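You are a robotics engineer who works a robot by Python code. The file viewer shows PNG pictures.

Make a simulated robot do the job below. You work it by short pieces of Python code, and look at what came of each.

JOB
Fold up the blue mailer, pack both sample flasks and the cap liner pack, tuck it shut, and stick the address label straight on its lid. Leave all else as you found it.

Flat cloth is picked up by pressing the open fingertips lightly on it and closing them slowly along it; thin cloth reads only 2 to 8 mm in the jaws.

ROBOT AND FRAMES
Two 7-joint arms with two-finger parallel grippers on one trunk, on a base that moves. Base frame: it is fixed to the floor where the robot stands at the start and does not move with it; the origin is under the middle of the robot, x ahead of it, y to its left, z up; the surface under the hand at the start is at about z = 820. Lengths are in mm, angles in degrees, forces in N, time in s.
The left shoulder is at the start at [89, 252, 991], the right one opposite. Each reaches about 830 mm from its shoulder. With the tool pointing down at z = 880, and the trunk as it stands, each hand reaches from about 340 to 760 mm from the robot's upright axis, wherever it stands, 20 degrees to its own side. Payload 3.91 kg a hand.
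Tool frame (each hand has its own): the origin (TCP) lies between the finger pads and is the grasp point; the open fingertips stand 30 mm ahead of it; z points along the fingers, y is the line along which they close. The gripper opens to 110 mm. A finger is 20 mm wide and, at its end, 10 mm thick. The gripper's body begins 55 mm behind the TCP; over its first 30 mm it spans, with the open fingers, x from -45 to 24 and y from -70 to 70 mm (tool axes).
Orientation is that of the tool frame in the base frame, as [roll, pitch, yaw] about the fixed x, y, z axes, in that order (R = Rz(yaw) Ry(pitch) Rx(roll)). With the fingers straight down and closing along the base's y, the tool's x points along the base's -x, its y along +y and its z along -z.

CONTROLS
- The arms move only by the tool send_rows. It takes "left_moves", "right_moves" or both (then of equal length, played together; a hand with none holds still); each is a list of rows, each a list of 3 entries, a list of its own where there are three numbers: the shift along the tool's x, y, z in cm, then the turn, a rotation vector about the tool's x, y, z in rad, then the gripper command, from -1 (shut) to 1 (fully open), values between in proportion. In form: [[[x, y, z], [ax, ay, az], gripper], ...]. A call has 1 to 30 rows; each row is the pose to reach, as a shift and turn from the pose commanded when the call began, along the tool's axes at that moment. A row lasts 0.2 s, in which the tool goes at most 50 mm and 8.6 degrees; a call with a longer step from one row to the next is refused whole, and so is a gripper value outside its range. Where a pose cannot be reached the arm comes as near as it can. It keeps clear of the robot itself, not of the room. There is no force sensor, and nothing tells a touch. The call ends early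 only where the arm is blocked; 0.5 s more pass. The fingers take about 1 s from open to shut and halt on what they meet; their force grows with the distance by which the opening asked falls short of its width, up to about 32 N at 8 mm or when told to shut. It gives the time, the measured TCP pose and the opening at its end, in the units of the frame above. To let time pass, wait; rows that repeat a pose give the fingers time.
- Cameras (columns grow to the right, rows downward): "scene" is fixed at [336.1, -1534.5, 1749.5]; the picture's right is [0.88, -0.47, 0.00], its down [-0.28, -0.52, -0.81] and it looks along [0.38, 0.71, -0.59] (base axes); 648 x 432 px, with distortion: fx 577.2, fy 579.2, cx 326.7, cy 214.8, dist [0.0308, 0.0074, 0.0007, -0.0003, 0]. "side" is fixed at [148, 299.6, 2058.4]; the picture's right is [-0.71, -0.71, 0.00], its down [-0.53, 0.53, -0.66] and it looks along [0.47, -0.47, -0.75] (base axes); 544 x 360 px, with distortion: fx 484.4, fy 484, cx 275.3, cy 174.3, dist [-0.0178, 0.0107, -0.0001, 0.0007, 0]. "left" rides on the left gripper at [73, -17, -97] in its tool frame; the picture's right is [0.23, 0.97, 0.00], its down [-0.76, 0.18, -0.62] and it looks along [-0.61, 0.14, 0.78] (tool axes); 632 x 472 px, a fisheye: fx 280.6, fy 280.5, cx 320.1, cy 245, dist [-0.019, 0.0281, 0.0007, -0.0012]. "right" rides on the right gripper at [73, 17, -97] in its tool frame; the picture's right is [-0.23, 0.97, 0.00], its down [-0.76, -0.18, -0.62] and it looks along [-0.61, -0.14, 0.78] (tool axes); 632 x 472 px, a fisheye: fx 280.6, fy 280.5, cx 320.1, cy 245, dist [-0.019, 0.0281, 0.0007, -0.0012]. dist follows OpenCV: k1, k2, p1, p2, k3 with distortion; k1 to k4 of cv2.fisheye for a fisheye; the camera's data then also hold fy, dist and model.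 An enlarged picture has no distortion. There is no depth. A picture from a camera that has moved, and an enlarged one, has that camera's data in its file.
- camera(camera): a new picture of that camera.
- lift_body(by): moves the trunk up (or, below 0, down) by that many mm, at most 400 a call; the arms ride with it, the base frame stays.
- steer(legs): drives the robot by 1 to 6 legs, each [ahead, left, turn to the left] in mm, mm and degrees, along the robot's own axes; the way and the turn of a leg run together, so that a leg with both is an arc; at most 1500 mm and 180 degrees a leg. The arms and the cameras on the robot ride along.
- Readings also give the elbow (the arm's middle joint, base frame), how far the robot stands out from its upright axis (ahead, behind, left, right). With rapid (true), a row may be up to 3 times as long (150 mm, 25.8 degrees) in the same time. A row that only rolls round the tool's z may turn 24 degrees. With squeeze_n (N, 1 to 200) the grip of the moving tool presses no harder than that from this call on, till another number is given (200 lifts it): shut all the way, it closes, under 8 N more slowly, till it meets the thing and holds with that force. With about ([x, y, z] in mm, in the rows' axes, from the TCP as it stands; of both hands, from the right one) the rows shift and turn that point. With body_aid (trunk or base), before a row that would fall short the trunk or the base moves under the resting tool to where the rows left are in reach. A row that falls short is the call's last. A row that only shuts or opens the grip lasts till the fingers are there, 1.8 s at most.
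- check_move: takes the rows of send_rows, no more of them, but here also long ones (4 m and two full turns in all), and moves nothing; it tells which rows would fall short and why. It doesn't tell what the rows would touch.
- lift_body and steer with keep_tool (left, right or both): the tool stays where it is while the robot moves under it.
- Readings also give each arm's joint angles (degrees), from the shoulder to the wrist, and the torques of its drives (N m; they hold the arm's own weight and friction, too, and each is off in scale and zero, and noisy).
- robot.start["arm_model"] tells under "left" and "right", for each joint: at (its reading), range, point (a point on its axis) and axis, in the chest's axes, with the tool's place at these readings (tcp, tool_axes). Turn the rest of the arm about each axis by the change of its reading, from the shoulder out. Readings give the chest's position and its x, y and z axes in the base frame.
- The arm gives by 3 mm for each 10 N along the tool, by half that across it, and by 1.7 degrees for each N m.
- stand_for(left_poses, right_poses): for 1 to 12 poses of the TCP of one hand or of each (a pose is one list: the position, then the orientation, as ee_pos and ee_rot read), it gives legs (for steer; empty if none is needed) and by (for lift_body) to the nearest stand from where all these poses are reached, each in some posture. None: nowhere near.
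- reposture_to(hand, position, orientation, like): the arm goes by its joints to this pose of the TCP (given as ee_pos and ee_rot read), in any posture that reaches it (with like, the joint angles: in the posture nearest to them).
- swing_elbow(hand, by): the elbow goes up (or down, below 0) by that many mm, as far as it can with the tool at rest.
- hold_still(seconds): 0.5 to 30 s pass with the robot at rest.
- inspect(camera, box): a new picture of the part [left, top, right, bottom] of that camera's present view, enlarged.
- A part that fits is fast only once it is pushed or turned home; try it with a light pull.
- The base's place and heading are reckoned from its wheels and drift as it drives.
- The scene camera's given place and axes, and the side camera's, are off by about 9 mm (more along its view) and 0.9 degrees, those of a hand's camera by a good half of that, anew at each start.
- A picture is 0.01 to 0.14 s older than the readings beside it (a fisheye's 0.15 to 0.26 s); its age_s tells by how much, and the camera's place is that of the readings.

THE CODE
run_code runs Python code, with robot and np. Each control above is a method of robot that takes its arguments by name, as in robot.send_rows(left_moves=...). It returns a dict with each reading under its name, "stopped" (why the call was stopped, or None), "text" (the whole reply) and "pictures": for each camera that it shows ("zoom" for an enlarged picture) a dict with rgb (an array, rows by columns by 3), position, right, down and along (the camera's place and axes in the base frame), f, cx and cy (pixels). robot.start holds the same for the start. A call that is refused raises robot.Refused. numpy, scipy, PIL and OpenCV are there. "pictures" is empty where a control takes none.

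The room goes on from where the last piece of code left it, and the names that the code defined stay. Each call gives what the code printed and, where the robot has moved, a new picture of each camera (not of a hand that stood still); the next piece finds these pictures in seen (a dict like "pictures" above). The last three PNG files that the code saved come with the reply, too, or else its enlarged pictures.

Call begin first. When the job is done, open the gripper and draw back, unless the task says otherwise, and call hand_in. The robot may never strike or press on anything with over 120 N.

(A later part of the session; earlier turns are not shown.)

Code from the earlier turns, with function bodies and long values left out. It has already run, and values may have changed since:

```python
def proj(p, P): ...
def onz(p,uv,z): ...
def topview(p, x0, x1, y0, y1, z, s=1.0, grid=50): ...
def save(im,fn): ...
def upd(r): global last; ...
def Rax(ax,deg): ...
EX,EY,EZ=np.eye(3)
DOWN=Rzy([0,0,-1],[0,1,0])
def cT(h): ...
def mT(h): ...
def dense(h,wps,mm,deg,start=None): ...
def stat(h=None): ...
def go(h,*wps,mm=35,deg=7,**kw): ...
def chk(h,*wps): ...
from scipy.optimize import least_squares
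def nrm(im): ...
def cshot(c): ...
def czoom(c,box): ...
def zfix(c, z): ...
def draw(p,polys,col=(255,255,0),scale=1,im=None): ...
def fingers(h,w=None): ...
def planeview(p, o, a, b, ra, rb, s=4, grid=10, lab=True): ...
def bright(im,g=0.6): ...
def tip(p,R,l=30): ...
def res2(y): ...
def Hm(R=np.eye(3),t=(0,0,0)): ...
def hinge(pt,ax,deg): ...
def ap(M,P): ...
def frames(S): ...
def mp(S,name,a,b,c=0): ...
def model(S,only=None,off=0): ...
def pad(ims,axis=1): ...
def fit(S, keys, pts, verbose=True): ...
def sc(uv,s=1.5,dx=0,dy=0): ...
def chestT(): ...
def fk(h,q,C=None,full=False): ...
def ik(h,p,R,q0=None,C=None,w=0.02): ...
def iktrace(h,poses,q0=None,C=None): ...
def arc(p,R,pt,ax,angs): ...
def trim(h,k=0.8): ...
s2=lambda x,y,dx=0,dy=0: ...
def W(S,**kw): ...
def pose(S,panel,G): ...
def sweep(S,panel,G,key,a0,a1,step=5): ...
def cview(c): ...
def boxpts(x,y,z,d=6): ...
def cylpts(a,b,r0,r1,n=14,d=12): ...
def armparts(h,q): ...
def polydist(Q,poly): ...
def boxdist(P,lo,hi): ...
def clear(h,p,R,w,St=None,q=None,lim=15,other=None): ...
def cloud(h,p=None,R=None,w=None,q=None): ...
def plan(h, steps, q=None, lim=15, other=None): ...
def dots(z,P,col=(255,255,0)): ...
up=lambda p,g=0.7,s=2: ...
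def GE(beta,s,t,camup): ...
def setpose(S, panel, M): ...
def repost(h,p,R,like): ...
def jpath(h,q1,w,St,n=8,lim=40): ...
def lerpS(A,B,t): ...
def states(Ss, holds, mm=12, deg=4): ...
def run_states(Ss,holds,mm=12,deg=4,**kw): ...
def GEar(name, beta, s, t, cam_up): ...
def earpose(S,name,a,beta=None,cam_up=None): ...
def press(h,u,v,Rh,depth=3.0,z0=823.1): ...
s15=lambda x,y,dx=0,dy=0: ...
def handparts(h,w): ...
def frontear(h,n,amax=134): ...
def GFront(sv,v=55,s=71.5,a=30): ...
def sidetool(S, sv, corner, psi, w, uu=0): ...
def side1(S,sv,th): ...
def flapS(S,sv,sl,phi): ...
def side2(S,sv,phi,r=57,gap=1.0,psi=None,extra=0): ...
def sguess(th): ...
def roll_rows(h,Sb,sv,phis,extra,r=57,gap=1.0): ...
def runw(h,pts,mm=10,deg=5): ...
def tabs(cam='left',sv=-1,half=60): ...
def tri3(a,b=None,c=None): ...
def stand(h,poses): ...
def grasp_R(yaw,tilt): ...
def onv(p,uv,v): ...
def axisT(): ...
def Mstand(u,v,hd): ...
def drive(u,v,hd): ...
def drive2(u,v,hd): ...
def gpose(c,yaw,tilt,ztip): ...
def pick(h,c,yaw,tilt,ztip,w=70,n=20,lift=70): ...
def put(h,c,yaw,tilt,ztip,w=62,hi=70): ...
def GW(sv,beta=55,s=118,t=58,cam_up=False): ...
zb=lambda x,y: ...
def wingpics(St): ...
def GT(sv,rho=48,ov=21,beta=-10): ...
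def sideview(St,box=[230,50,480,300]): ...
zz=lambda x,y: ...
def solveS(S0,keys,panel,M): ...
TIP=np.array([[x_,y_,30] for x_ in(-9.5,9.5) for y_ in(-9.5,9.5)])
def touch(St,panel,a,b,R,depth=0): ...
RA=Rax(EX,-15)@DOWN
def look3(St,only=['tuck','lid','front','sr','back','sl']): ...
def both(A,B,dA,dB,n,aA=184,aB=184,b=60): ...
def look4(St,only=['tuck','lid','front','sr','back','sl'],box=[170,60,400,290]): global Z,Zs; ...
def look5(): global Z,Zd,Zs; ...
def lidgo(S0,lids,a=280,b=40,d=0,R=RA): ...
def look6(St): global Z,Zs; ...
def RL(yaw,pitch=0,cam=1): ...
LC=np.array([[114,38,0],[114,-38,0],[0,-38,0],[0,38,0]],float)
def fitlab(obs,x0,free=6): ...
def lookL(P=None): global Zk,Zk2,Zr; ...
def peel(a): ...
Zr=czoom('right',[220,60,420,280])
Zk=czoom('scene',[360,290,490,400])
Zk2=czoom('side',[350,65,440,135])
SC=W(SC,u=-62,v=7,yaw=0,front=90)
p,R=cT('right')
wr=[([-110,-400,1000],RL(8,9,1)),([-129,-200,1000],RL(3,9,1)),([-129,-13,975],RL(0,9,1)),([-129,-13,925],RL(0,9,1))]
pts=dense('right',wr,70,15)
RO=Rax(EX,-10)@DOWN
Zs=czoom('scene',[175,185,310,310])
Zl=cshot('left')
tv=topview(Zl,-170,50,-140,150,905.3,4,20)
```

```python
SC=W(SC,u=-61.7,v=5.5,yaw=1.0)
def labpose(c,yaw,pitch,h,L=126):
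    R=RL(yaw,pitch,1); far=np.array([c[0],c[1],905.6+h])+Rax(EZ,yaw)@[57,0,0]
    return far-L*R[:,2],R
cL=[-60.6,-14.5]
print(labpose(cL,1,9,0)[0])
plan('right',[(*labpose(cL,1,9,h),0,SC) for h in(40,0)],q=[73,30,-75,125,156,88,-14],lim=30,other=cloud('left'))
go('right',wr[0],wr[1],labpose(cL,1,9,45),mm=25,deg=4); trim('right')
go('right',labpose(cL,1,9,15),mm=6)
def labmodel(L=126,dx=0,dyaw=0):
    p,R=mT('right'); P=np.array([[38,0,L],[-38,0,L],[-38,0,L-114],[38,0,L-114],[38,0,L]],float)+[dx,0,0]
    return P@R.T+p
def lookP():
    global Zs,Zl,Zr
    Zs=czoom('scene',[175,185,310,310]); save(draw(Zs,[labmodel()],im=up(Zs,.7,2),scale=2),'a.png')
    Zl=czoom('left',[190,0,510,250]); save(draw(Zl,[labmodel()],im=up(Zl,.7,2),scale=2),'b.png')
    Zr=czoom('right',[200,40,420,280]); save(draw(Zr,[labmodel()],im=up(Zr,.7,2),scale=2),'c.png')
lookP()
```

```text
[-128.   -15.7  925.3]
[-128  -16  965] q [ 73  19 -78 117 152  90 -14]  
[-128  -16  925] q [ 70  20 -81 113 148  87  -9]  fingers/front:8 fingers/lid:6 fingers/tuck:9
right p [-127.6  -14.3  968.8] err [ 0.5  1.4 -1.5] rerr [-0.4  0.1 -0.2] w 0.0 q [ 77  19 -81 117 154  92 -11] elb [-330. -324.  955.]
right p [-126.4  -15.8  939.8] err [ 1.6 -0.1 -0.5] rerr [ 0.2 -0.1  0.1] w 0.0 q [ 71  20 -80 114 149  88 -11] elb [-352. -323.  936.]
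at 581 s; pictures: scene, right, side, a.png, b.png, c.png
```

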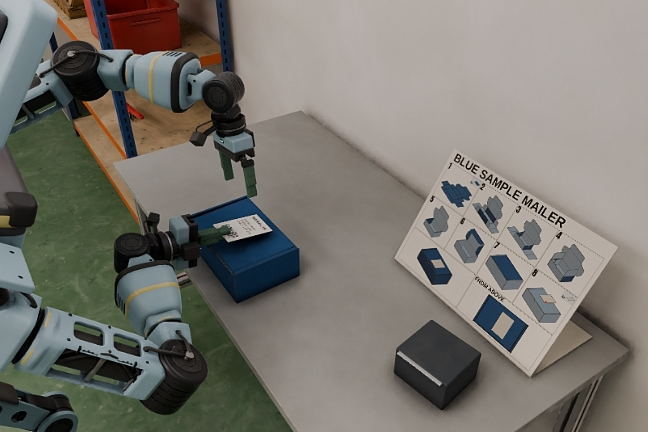

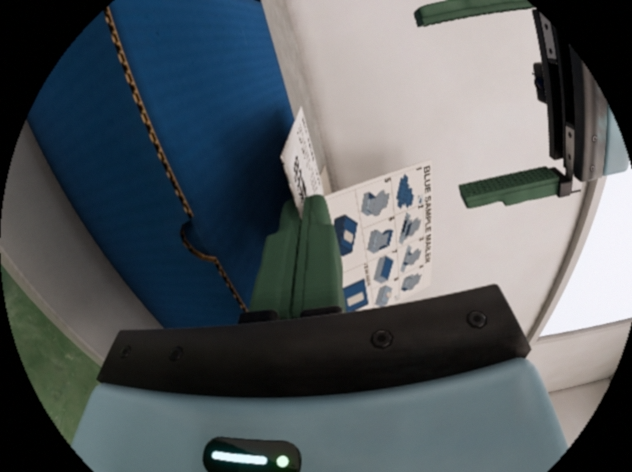

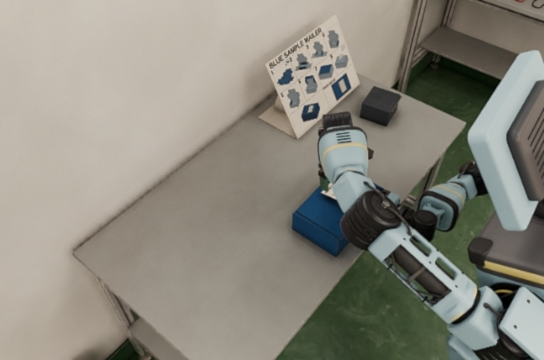

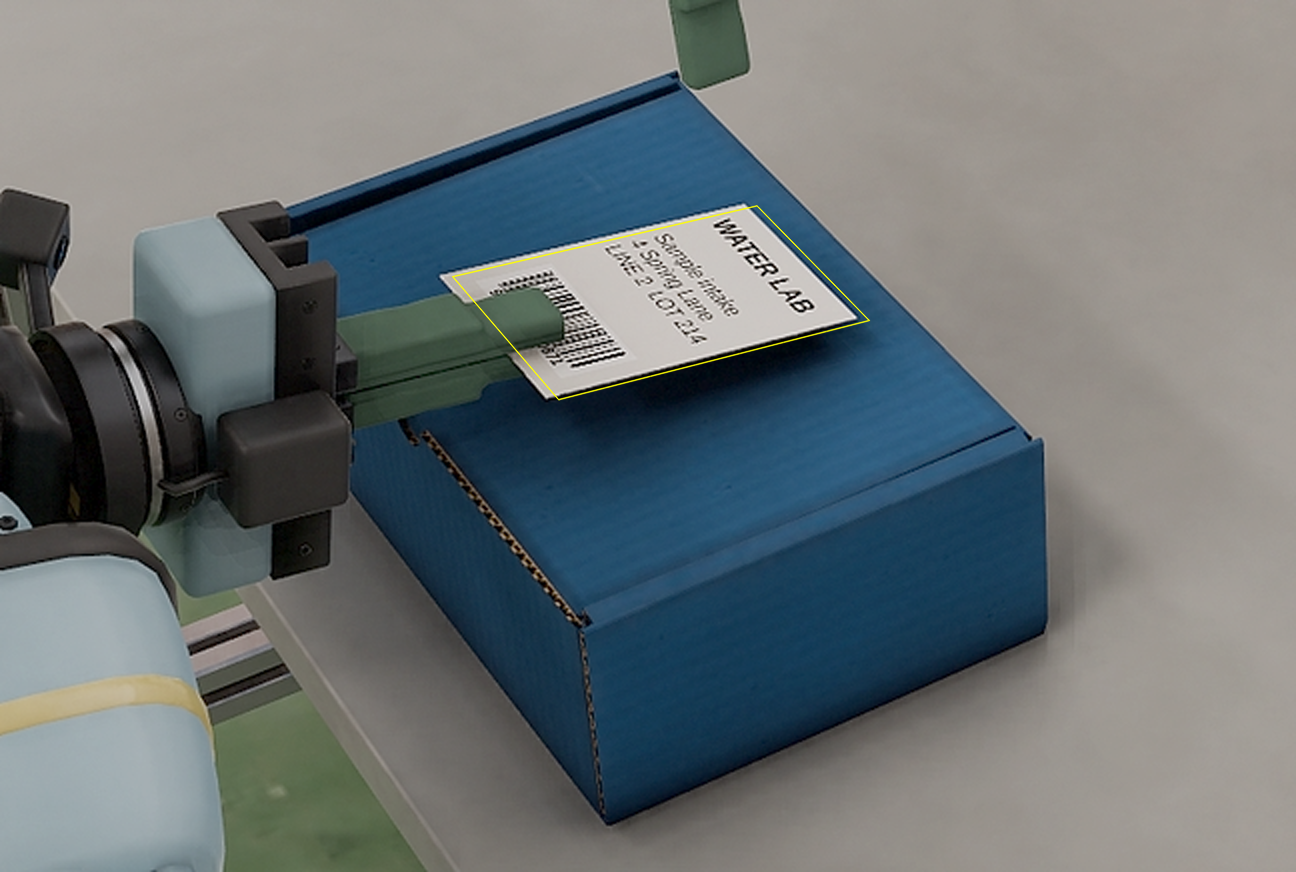

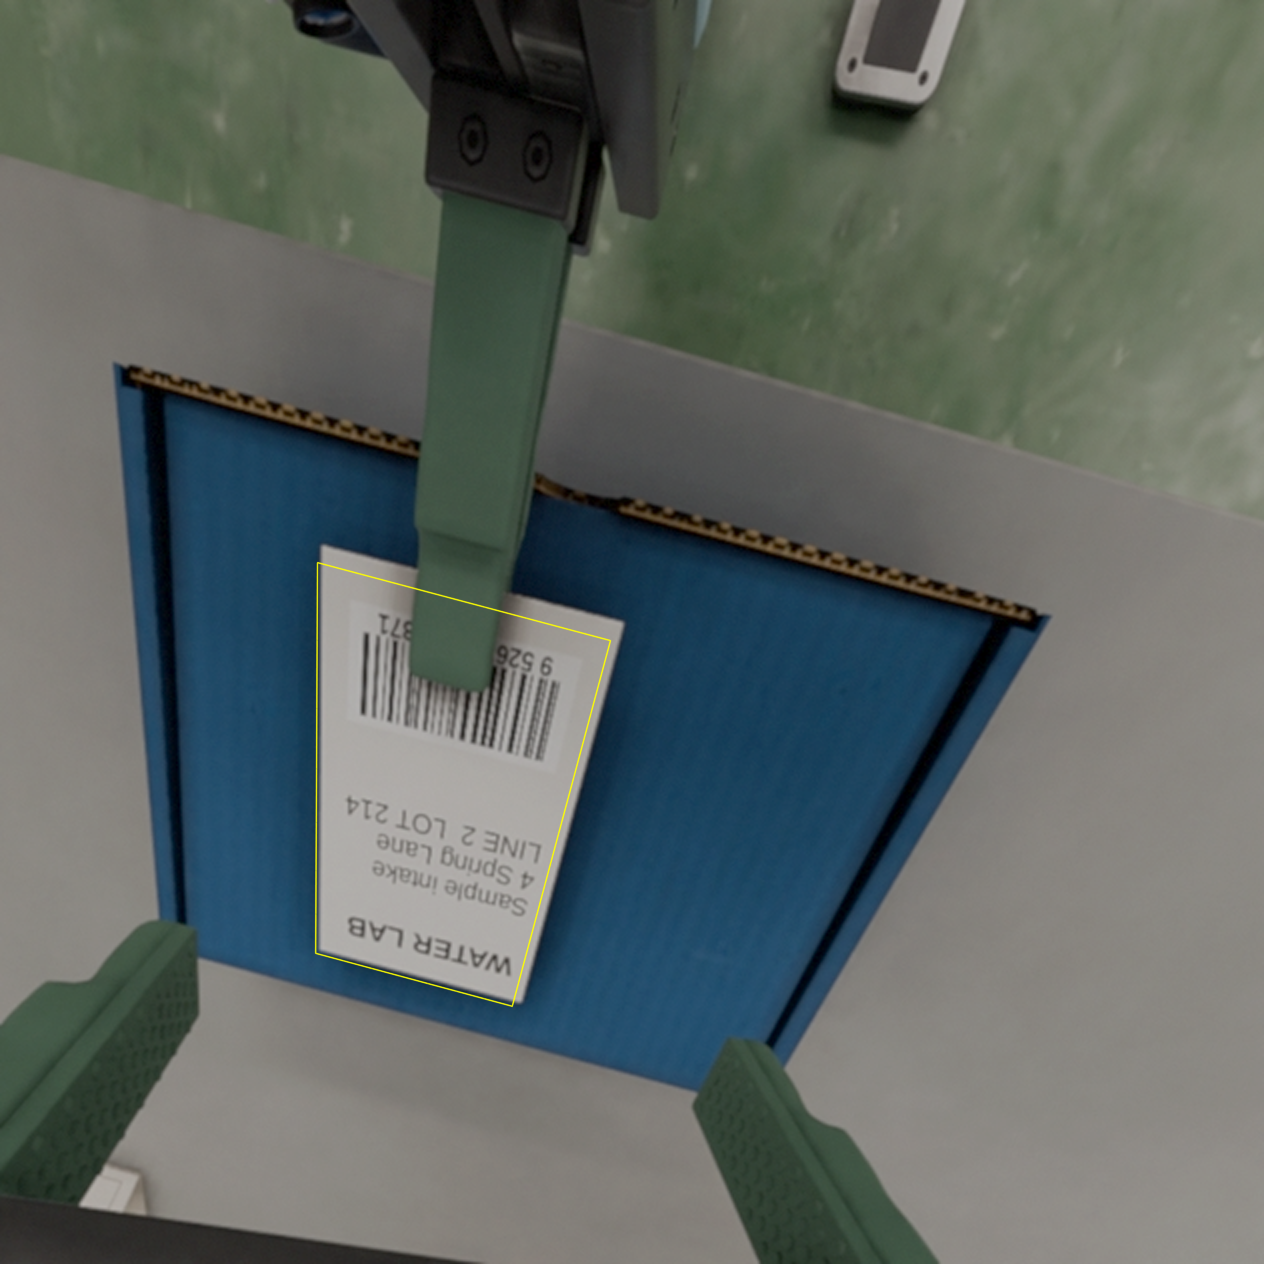

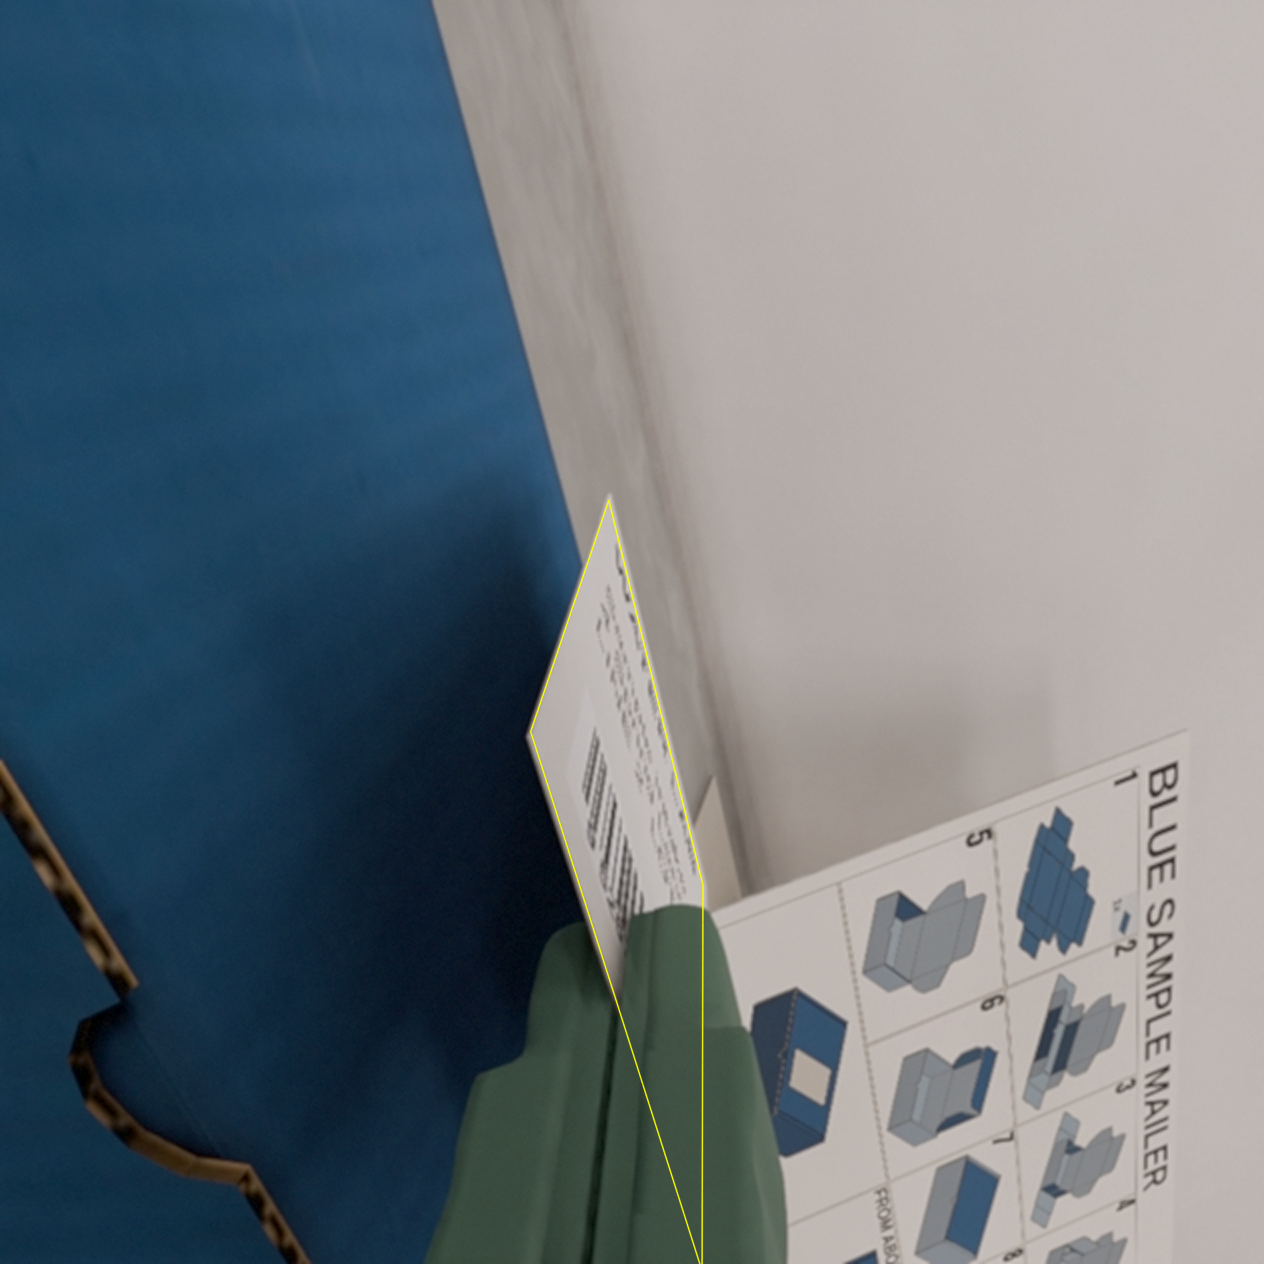

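```python
BX={'flt':(-82.5,127,85),'blt':(82.5,127,85),'brt':(82.5,-127,85),'frt':(-82.5,-127,85),'brb':(82.5,-127,0),'frb':(-82.5,-127,0)}
def relfit(obs,x0=(-57,-20,110,0,9,0),fixbox=False):
    # obs: list of (pic,{boxkey:uv},{labidx:uv}); each pic gets own box pose (u,v,z,yaw); label pose is relative to box (near mid)
    n=len(obs)
    def f(y):
        P=LC@(Rax(EZ,y[3])@Rax(EY,y[4])@Rax(EX,y[5])).T+y[:3]; out=[]
        for k,(pic,bx,lb) in enumerate(obs):
            b=y[6+4*k:10+4*k]; Q=Rax(EZ,b[3]); t=np.array([b[0],b[1],b[2]])
            for kk,uv in bx.items(): out.append(proj(pic,Q@np.array(BX[kk],float)+t)-np.array(s2(*uv)))
            for i,uv in lb.items(): out.append(proj(pic,Q@P[i]+t)-np.array(s2(*uv)))
            out.append([(b[2]-820.3)*.3])
        return np.concatenate(out)
    s=least_squares(f,list(x0)+[-61.7,5.5,820.3,1]*n); y=s.x
    P=LC@(Rax(EZ,y[3])@Rax(EY,y[4])@Rax(EX,y[5])).T+y[:3]
    print('label',y[:6].round(2),'boxes',y[6:].round(1),'rms',np.sqrt((s.fun**2).mean()).round(2)); print(P.round(1)); return y,P
sb={'flt':(252,220),'blt':(677,72),'brt':(1042,439),'brb':(1046,631),'frb':(608,825),'frt':(584,631)}
y,P=relfit([(Zs,sb,{0:(744,204),1:(858,319),2:(547,398),3:(440,273)}),(Zl,{'frt':(114,362),'flt':(1051,616)},{0:(522,1001),1:(320,950),2:(321,545),3:(624,622)})])
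for pic,pts in((Zl,[(114,362),(1051,616),(200,958),(698,1090),(158,918),(787,1062)]),):
    Q=np.array([onz(pic,s2(*uv),905.3) for uv in pts]); print(Q.round(1))
    print('front',np.degrees(np.arctan2(-(Q[1]-Q[0])[0],(Q[1]-Q[0])[1])),'back',np.degrees(np.arctan2(-(Q[3]-Q[2])[0],(Q[3]-Q[2])[1])),'sides',np.degrees(np.arctan2((Q[4]-Q[0])[1],(Q[4]-Q[0])[0])),np.degrees(np.arctan2((Q[5]-Q[1])[1],(Q[5]-Q[1])[0])))
```

```text
label [-57.7 -18.9 119.    0.7   9.1   0.5] boxes [-58.9   8.9 817.3   0.7 -60.9   6.  821.6   0.9] rms 0.67
[[ 54.4  20.5 101.3]
 [ 55.3 -55.5 100.7]
 [-57.3 -56.9 118.7]
 [-58.1  19.1 119.4]]
[[-141.8 -122.8  905.3]
 [-145.6  132.   905.3]
 [  22.9 -104.   905.3]
 [  18.3  107.8  905.3]
 [  10.6 -121.1  905.3]
 [  -4.4  134.   905.3]]
front 0.855473851656738 back 1.2458417489732558 sides 0.6219452998932024 0.8306855977727934
at 581 s; pictures: none, as the robot has not moved
```

```python
pm,Rm=mT('right'); pc,Rc=cT('right')
far_m=pm+126*Rm[:,2]
Q=Rax(EZ,-0.7)@Rax(EX,-0.5)
R1=Q@Rc; farc=pc+126*Rc[:,2]
far1=farc+[2.5,-2.2,-13]
go('right',(far1-126*R1[:,2],R1),mm=4)
# left: contact 8 mm from the far edge (left-hand frame)
Rb=Rax(EZ,0.9); cB=np.array([-60.9,6.0,0])
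def lp(a,b,z,R=RA):
    c=cB+Rb@[a,b,0]+[0,0,z]; P_=TIP@R.T; sup=P_[P_[:,2]<P_[:,2].min()+.5].mean(0); return c-sup,R
print(lp(59,-20.4,907.3)[0])
plan('left',[(*lp(59,-20.4,z),0,SC) for z in(960,907)],other=cloud('right'),lim=30)
go('left',(*lp(59,-20.4,960),0),mm=25); trim('left'); go('left',lp(59,-20.4,918),mm=10)
lookP()
```

```text
right p [-123.9  -16.7  927.8] err [ 1.7 -0.5  0.5] rerr [0.1 0.1 0.1] w 0.0 q [ 70  19 -80 112 148  87 -10] elb [-353. -324.  932.]
[ -1.6 -14.9 938.7]
[ -2 -15 991] q [ 123   -7 -111   32  125  -77   35]  
[ -2 -15 938] q [ 118   -7 -113   32  124  -72   34]  fingers/back:11 fingers/lid:1
left p [ -2.5 -15.1 991.6] err [-0.9 -0.2  0.2] rerr [-0.  -0.   0.1] w 0.0 q [ 123   -7 -110   33  123  -77   35] elb [-264.  198. 1189.]
left p [  0.  -14.7 948.9] err [ 1.6  0.1 -0.5] rerr [ 0.1 -0.1  0.1] w 0.0 q [ 119   -8 -113   31  125  -73   34] elb [-265.  194. 1166.]
at 585 s; pictures: scene, right, left, side, a.png, b.png, c.png
```

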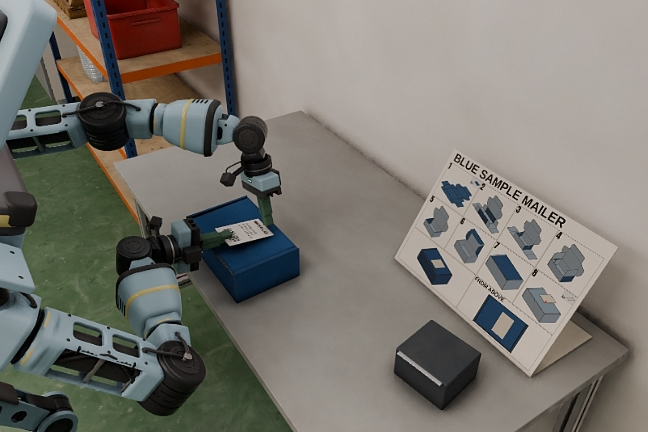

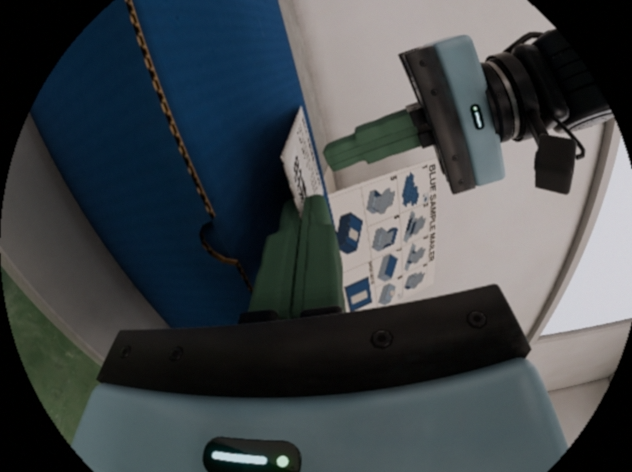

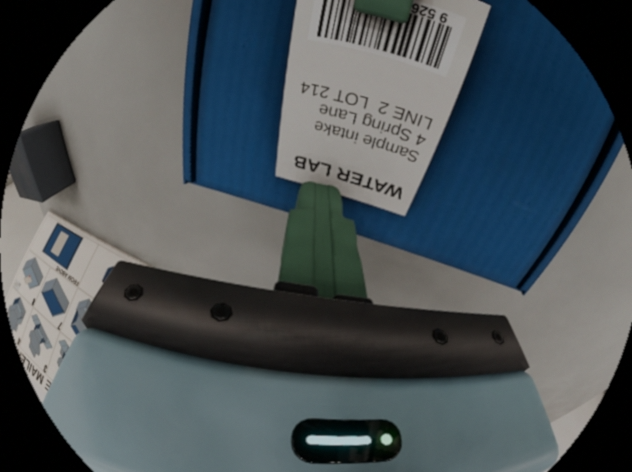

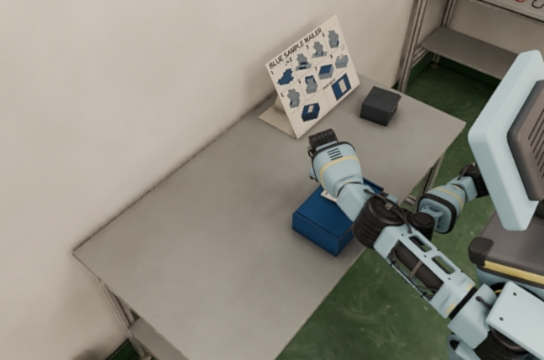

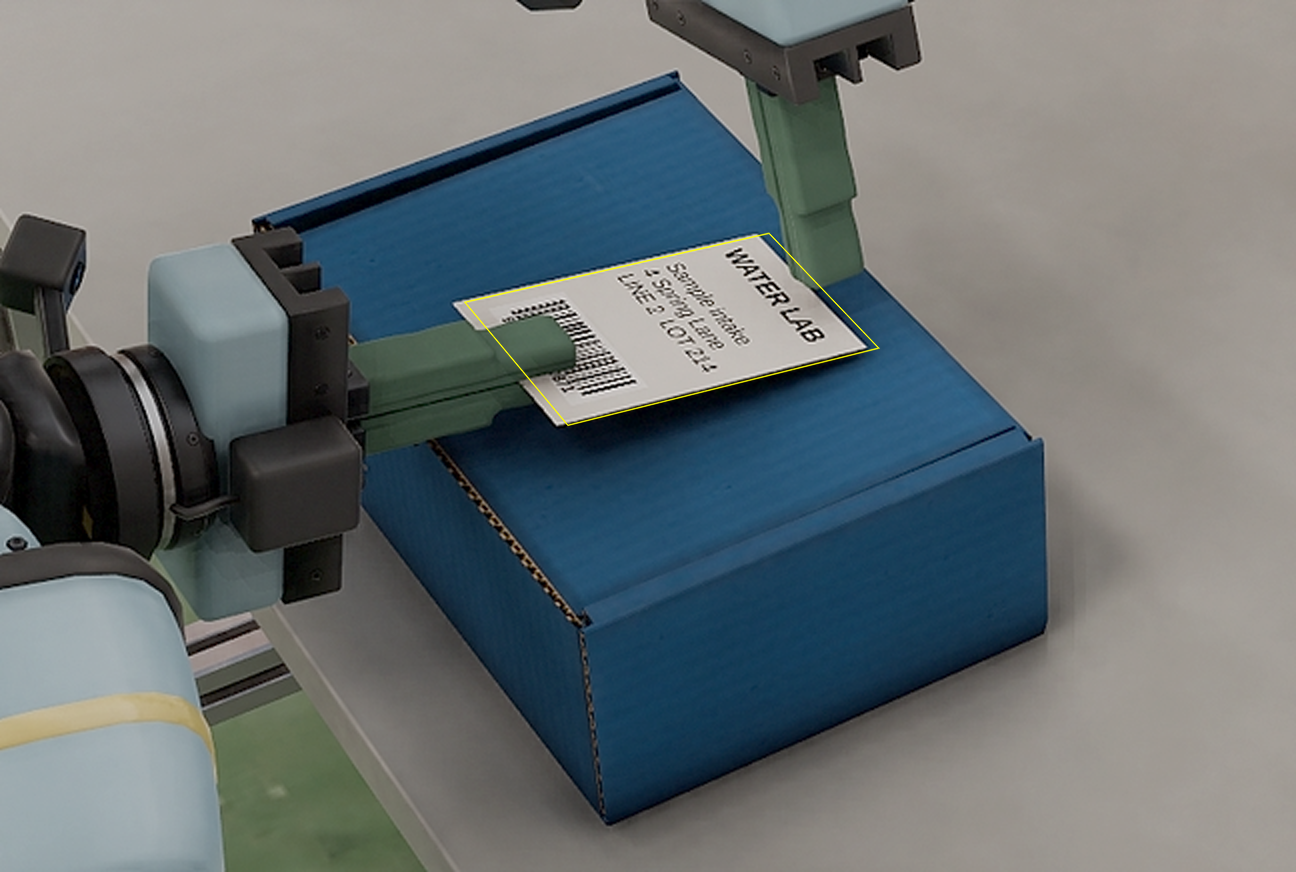

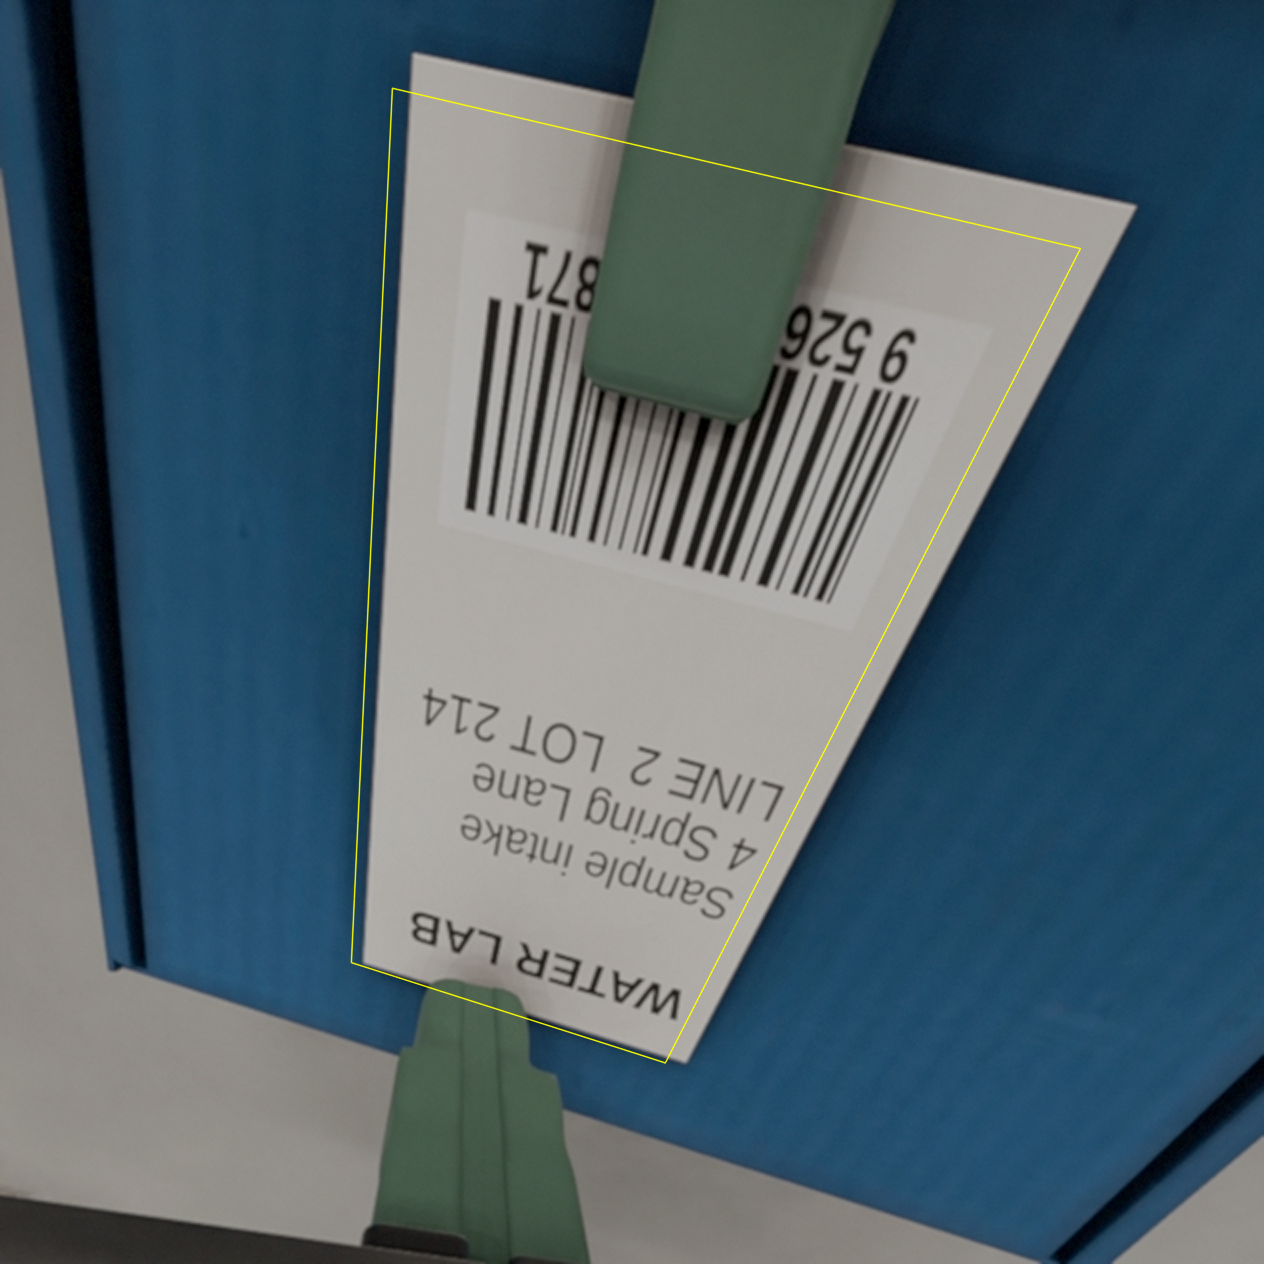

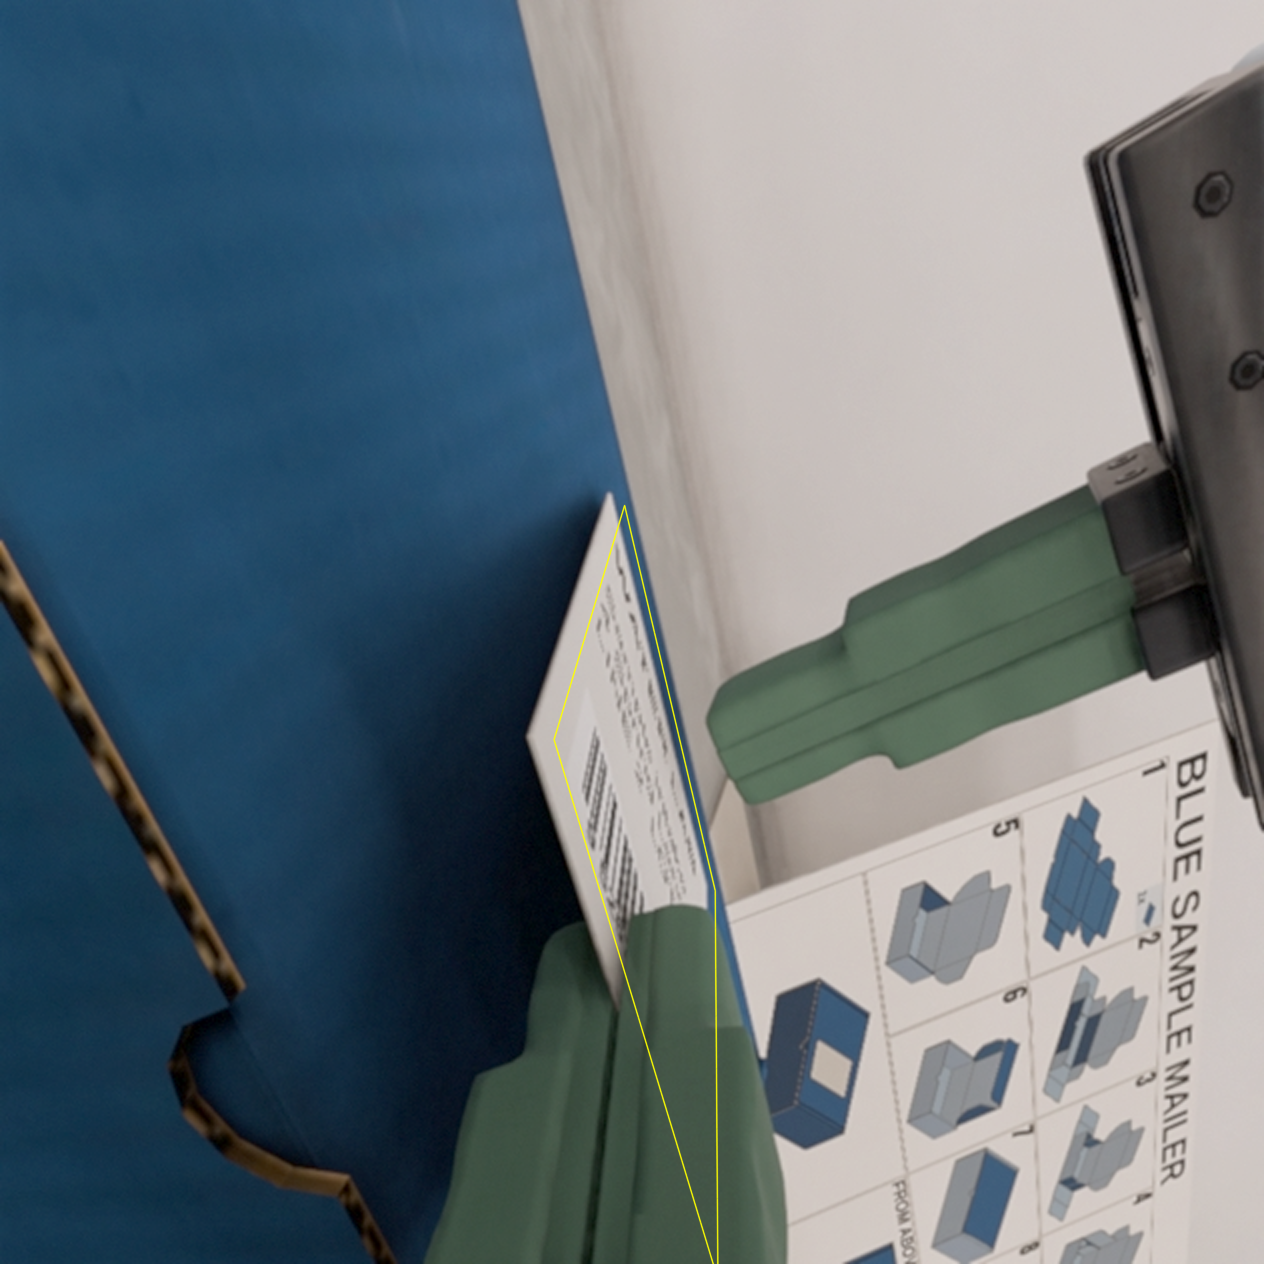

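```python
upd(robot.hold_still(seconds=0.5)); stat('right'); stat('left')
y,P=relfit([(Zs,sb,{0:(755,234),1:(868,348),2:(558,425),3:(453,300)}),(Zl,{'brt':(108,968)},{0:(687,1063),1:(363,962),2:(413,52),3:(1138,206)})],x0=(-55,-20,106,0,9,0))
Zf=cshot('left'); save(bright(topview(Zf,-110,40,-135,145,906.5,4.5,10),.7),'a.png')
```

```text
right p [-124.2  -16.3  928.6] err [ 1.4 -0.2  1.3] rerr [0.3 0.2 0.2] w 0.0 q [ 70  19 -80 112 148  87 -10] elb [-357. -321.  932.]
left p [ -0.2 -14.7 948.5] err [ 1.4  0.2 -0.9] rerr [0.1 0.  0.1] w 0.0 q [ 119   -8 -113   31  124  -73   34] elb [-265.  194. 1166.]
label [-55.  -18.9 106.2   0.    9.3   0.1] boxes [-58.8   8.9 817.5   0.8 -59.6   6.2 823.    0.8] rms 0.69
[[ 57.5  19.1  87.9]
 [ 57.5 -56.9  87.8]
 [-55.  -56.9 106.2]
 [-55.   19.1 106.3]]
at 585 s; pictures: scene, side, a.png
```

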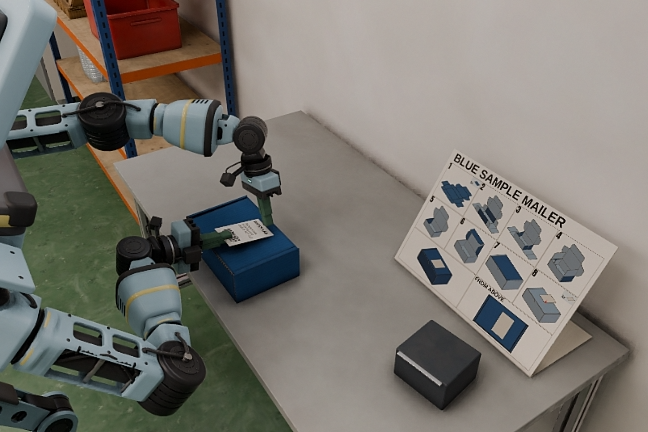

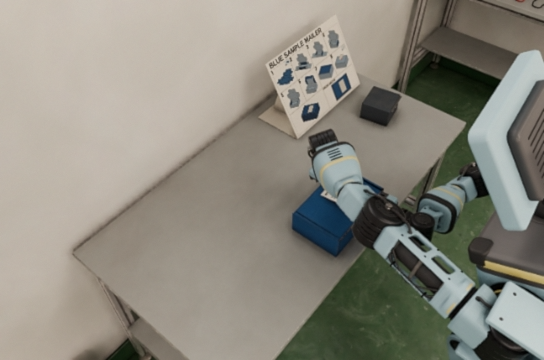

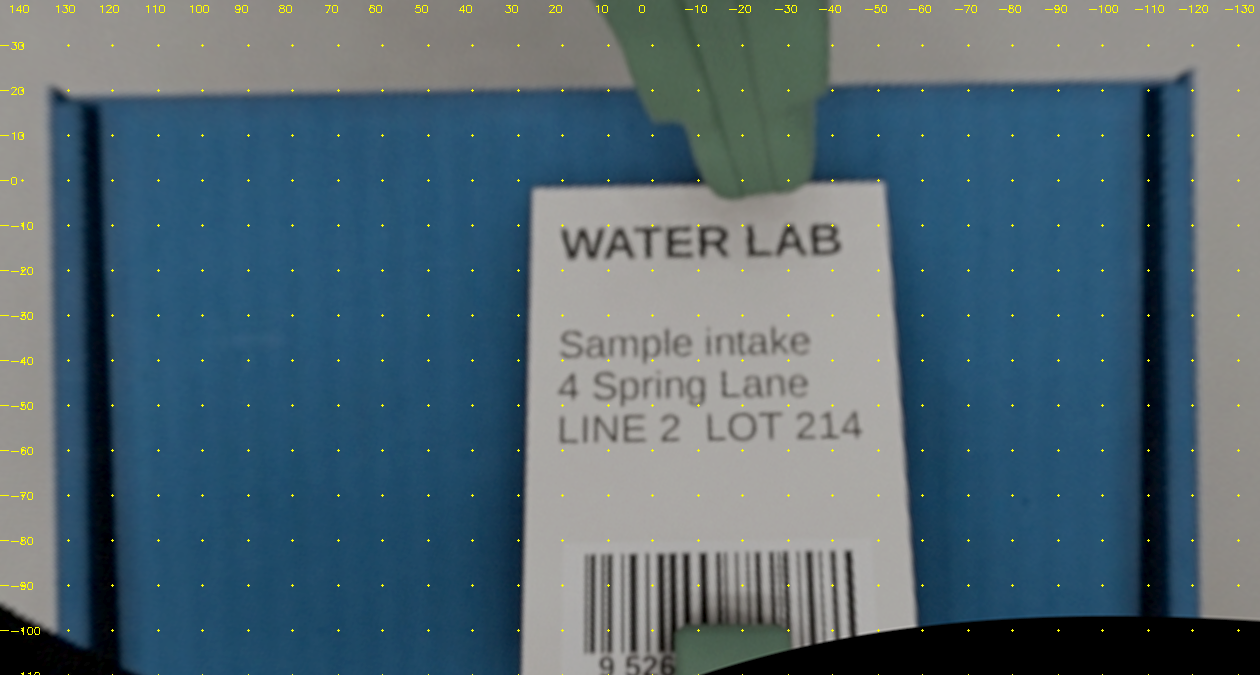

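```python
pc,Rc=cT('right')
go('right',(pc+[0,-0.6,-3.6],Rc),mm=1.5)
go('left',lp(57,-20,910),lp(57,-20,907.5),mm=3)
go('left',lp(57,-20,905.3),mm=1.2)
upd(robot.hold_still(seconds=0.5)); stat('right'); stat('left')
def lookQ():
    global Zs,Zl,Zr
    Zs=czoom('scene',[175,185,310,310]); save(up(Zs,.7,2),'a.png')
    Zl=cshot('left'); save(bright(topview(Zl,-110,40,-135,145,906.5,4.5,10),.7),'b.png')
    Zr=czoom('right',[220,70,400,270]); save(up(Zr,.6,2),'c.png')
lookQ()
```

```text
right p [-124.8  -17.7  925.6] err [ 0.8 -0.9  1.9] rerr [ 0.2 -0.   0.1] w 0.0 q [ 70  19 -80 112 148  87  -9] elb [-357. -324.  927.]
left p [ -4.4 -14.5 938. ] err [-0.8  0.  -0.9] rerr [0.1 0.  0.1] w 0.0 q [ 118   -7 -113   33  124  -72   34] elb [-262.  197. 1163.]
left p [ -2.7 -14.9 937.9] err [ 0.9 -0.3  1.2] rerr [-0.  -0.   0.1] w 0.0 q [ 118   -7 -113   33  124  -72   34] elb [-261.  198. 1158.]
right p [-124.9  -17.9  925.3] err [ 0.6 -1.1  1.6] rerr [ 0.3 -0.   0.1] w 0.0 q [ 70  19 -80 112 148  87  -9] elb [-357. -322.  928.]
left p [ -2.7 -14.9 937.8] err [ 0.9 -0.3  1.1] rerr [-0.  -0.   0.1] w 0.0 q [ 118   -7 -113   33  124  -72   34] elb [-261.  198. 1158.]
at 588 s; pictures: scene, right, left, side, a.png, b.png, c.png
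```

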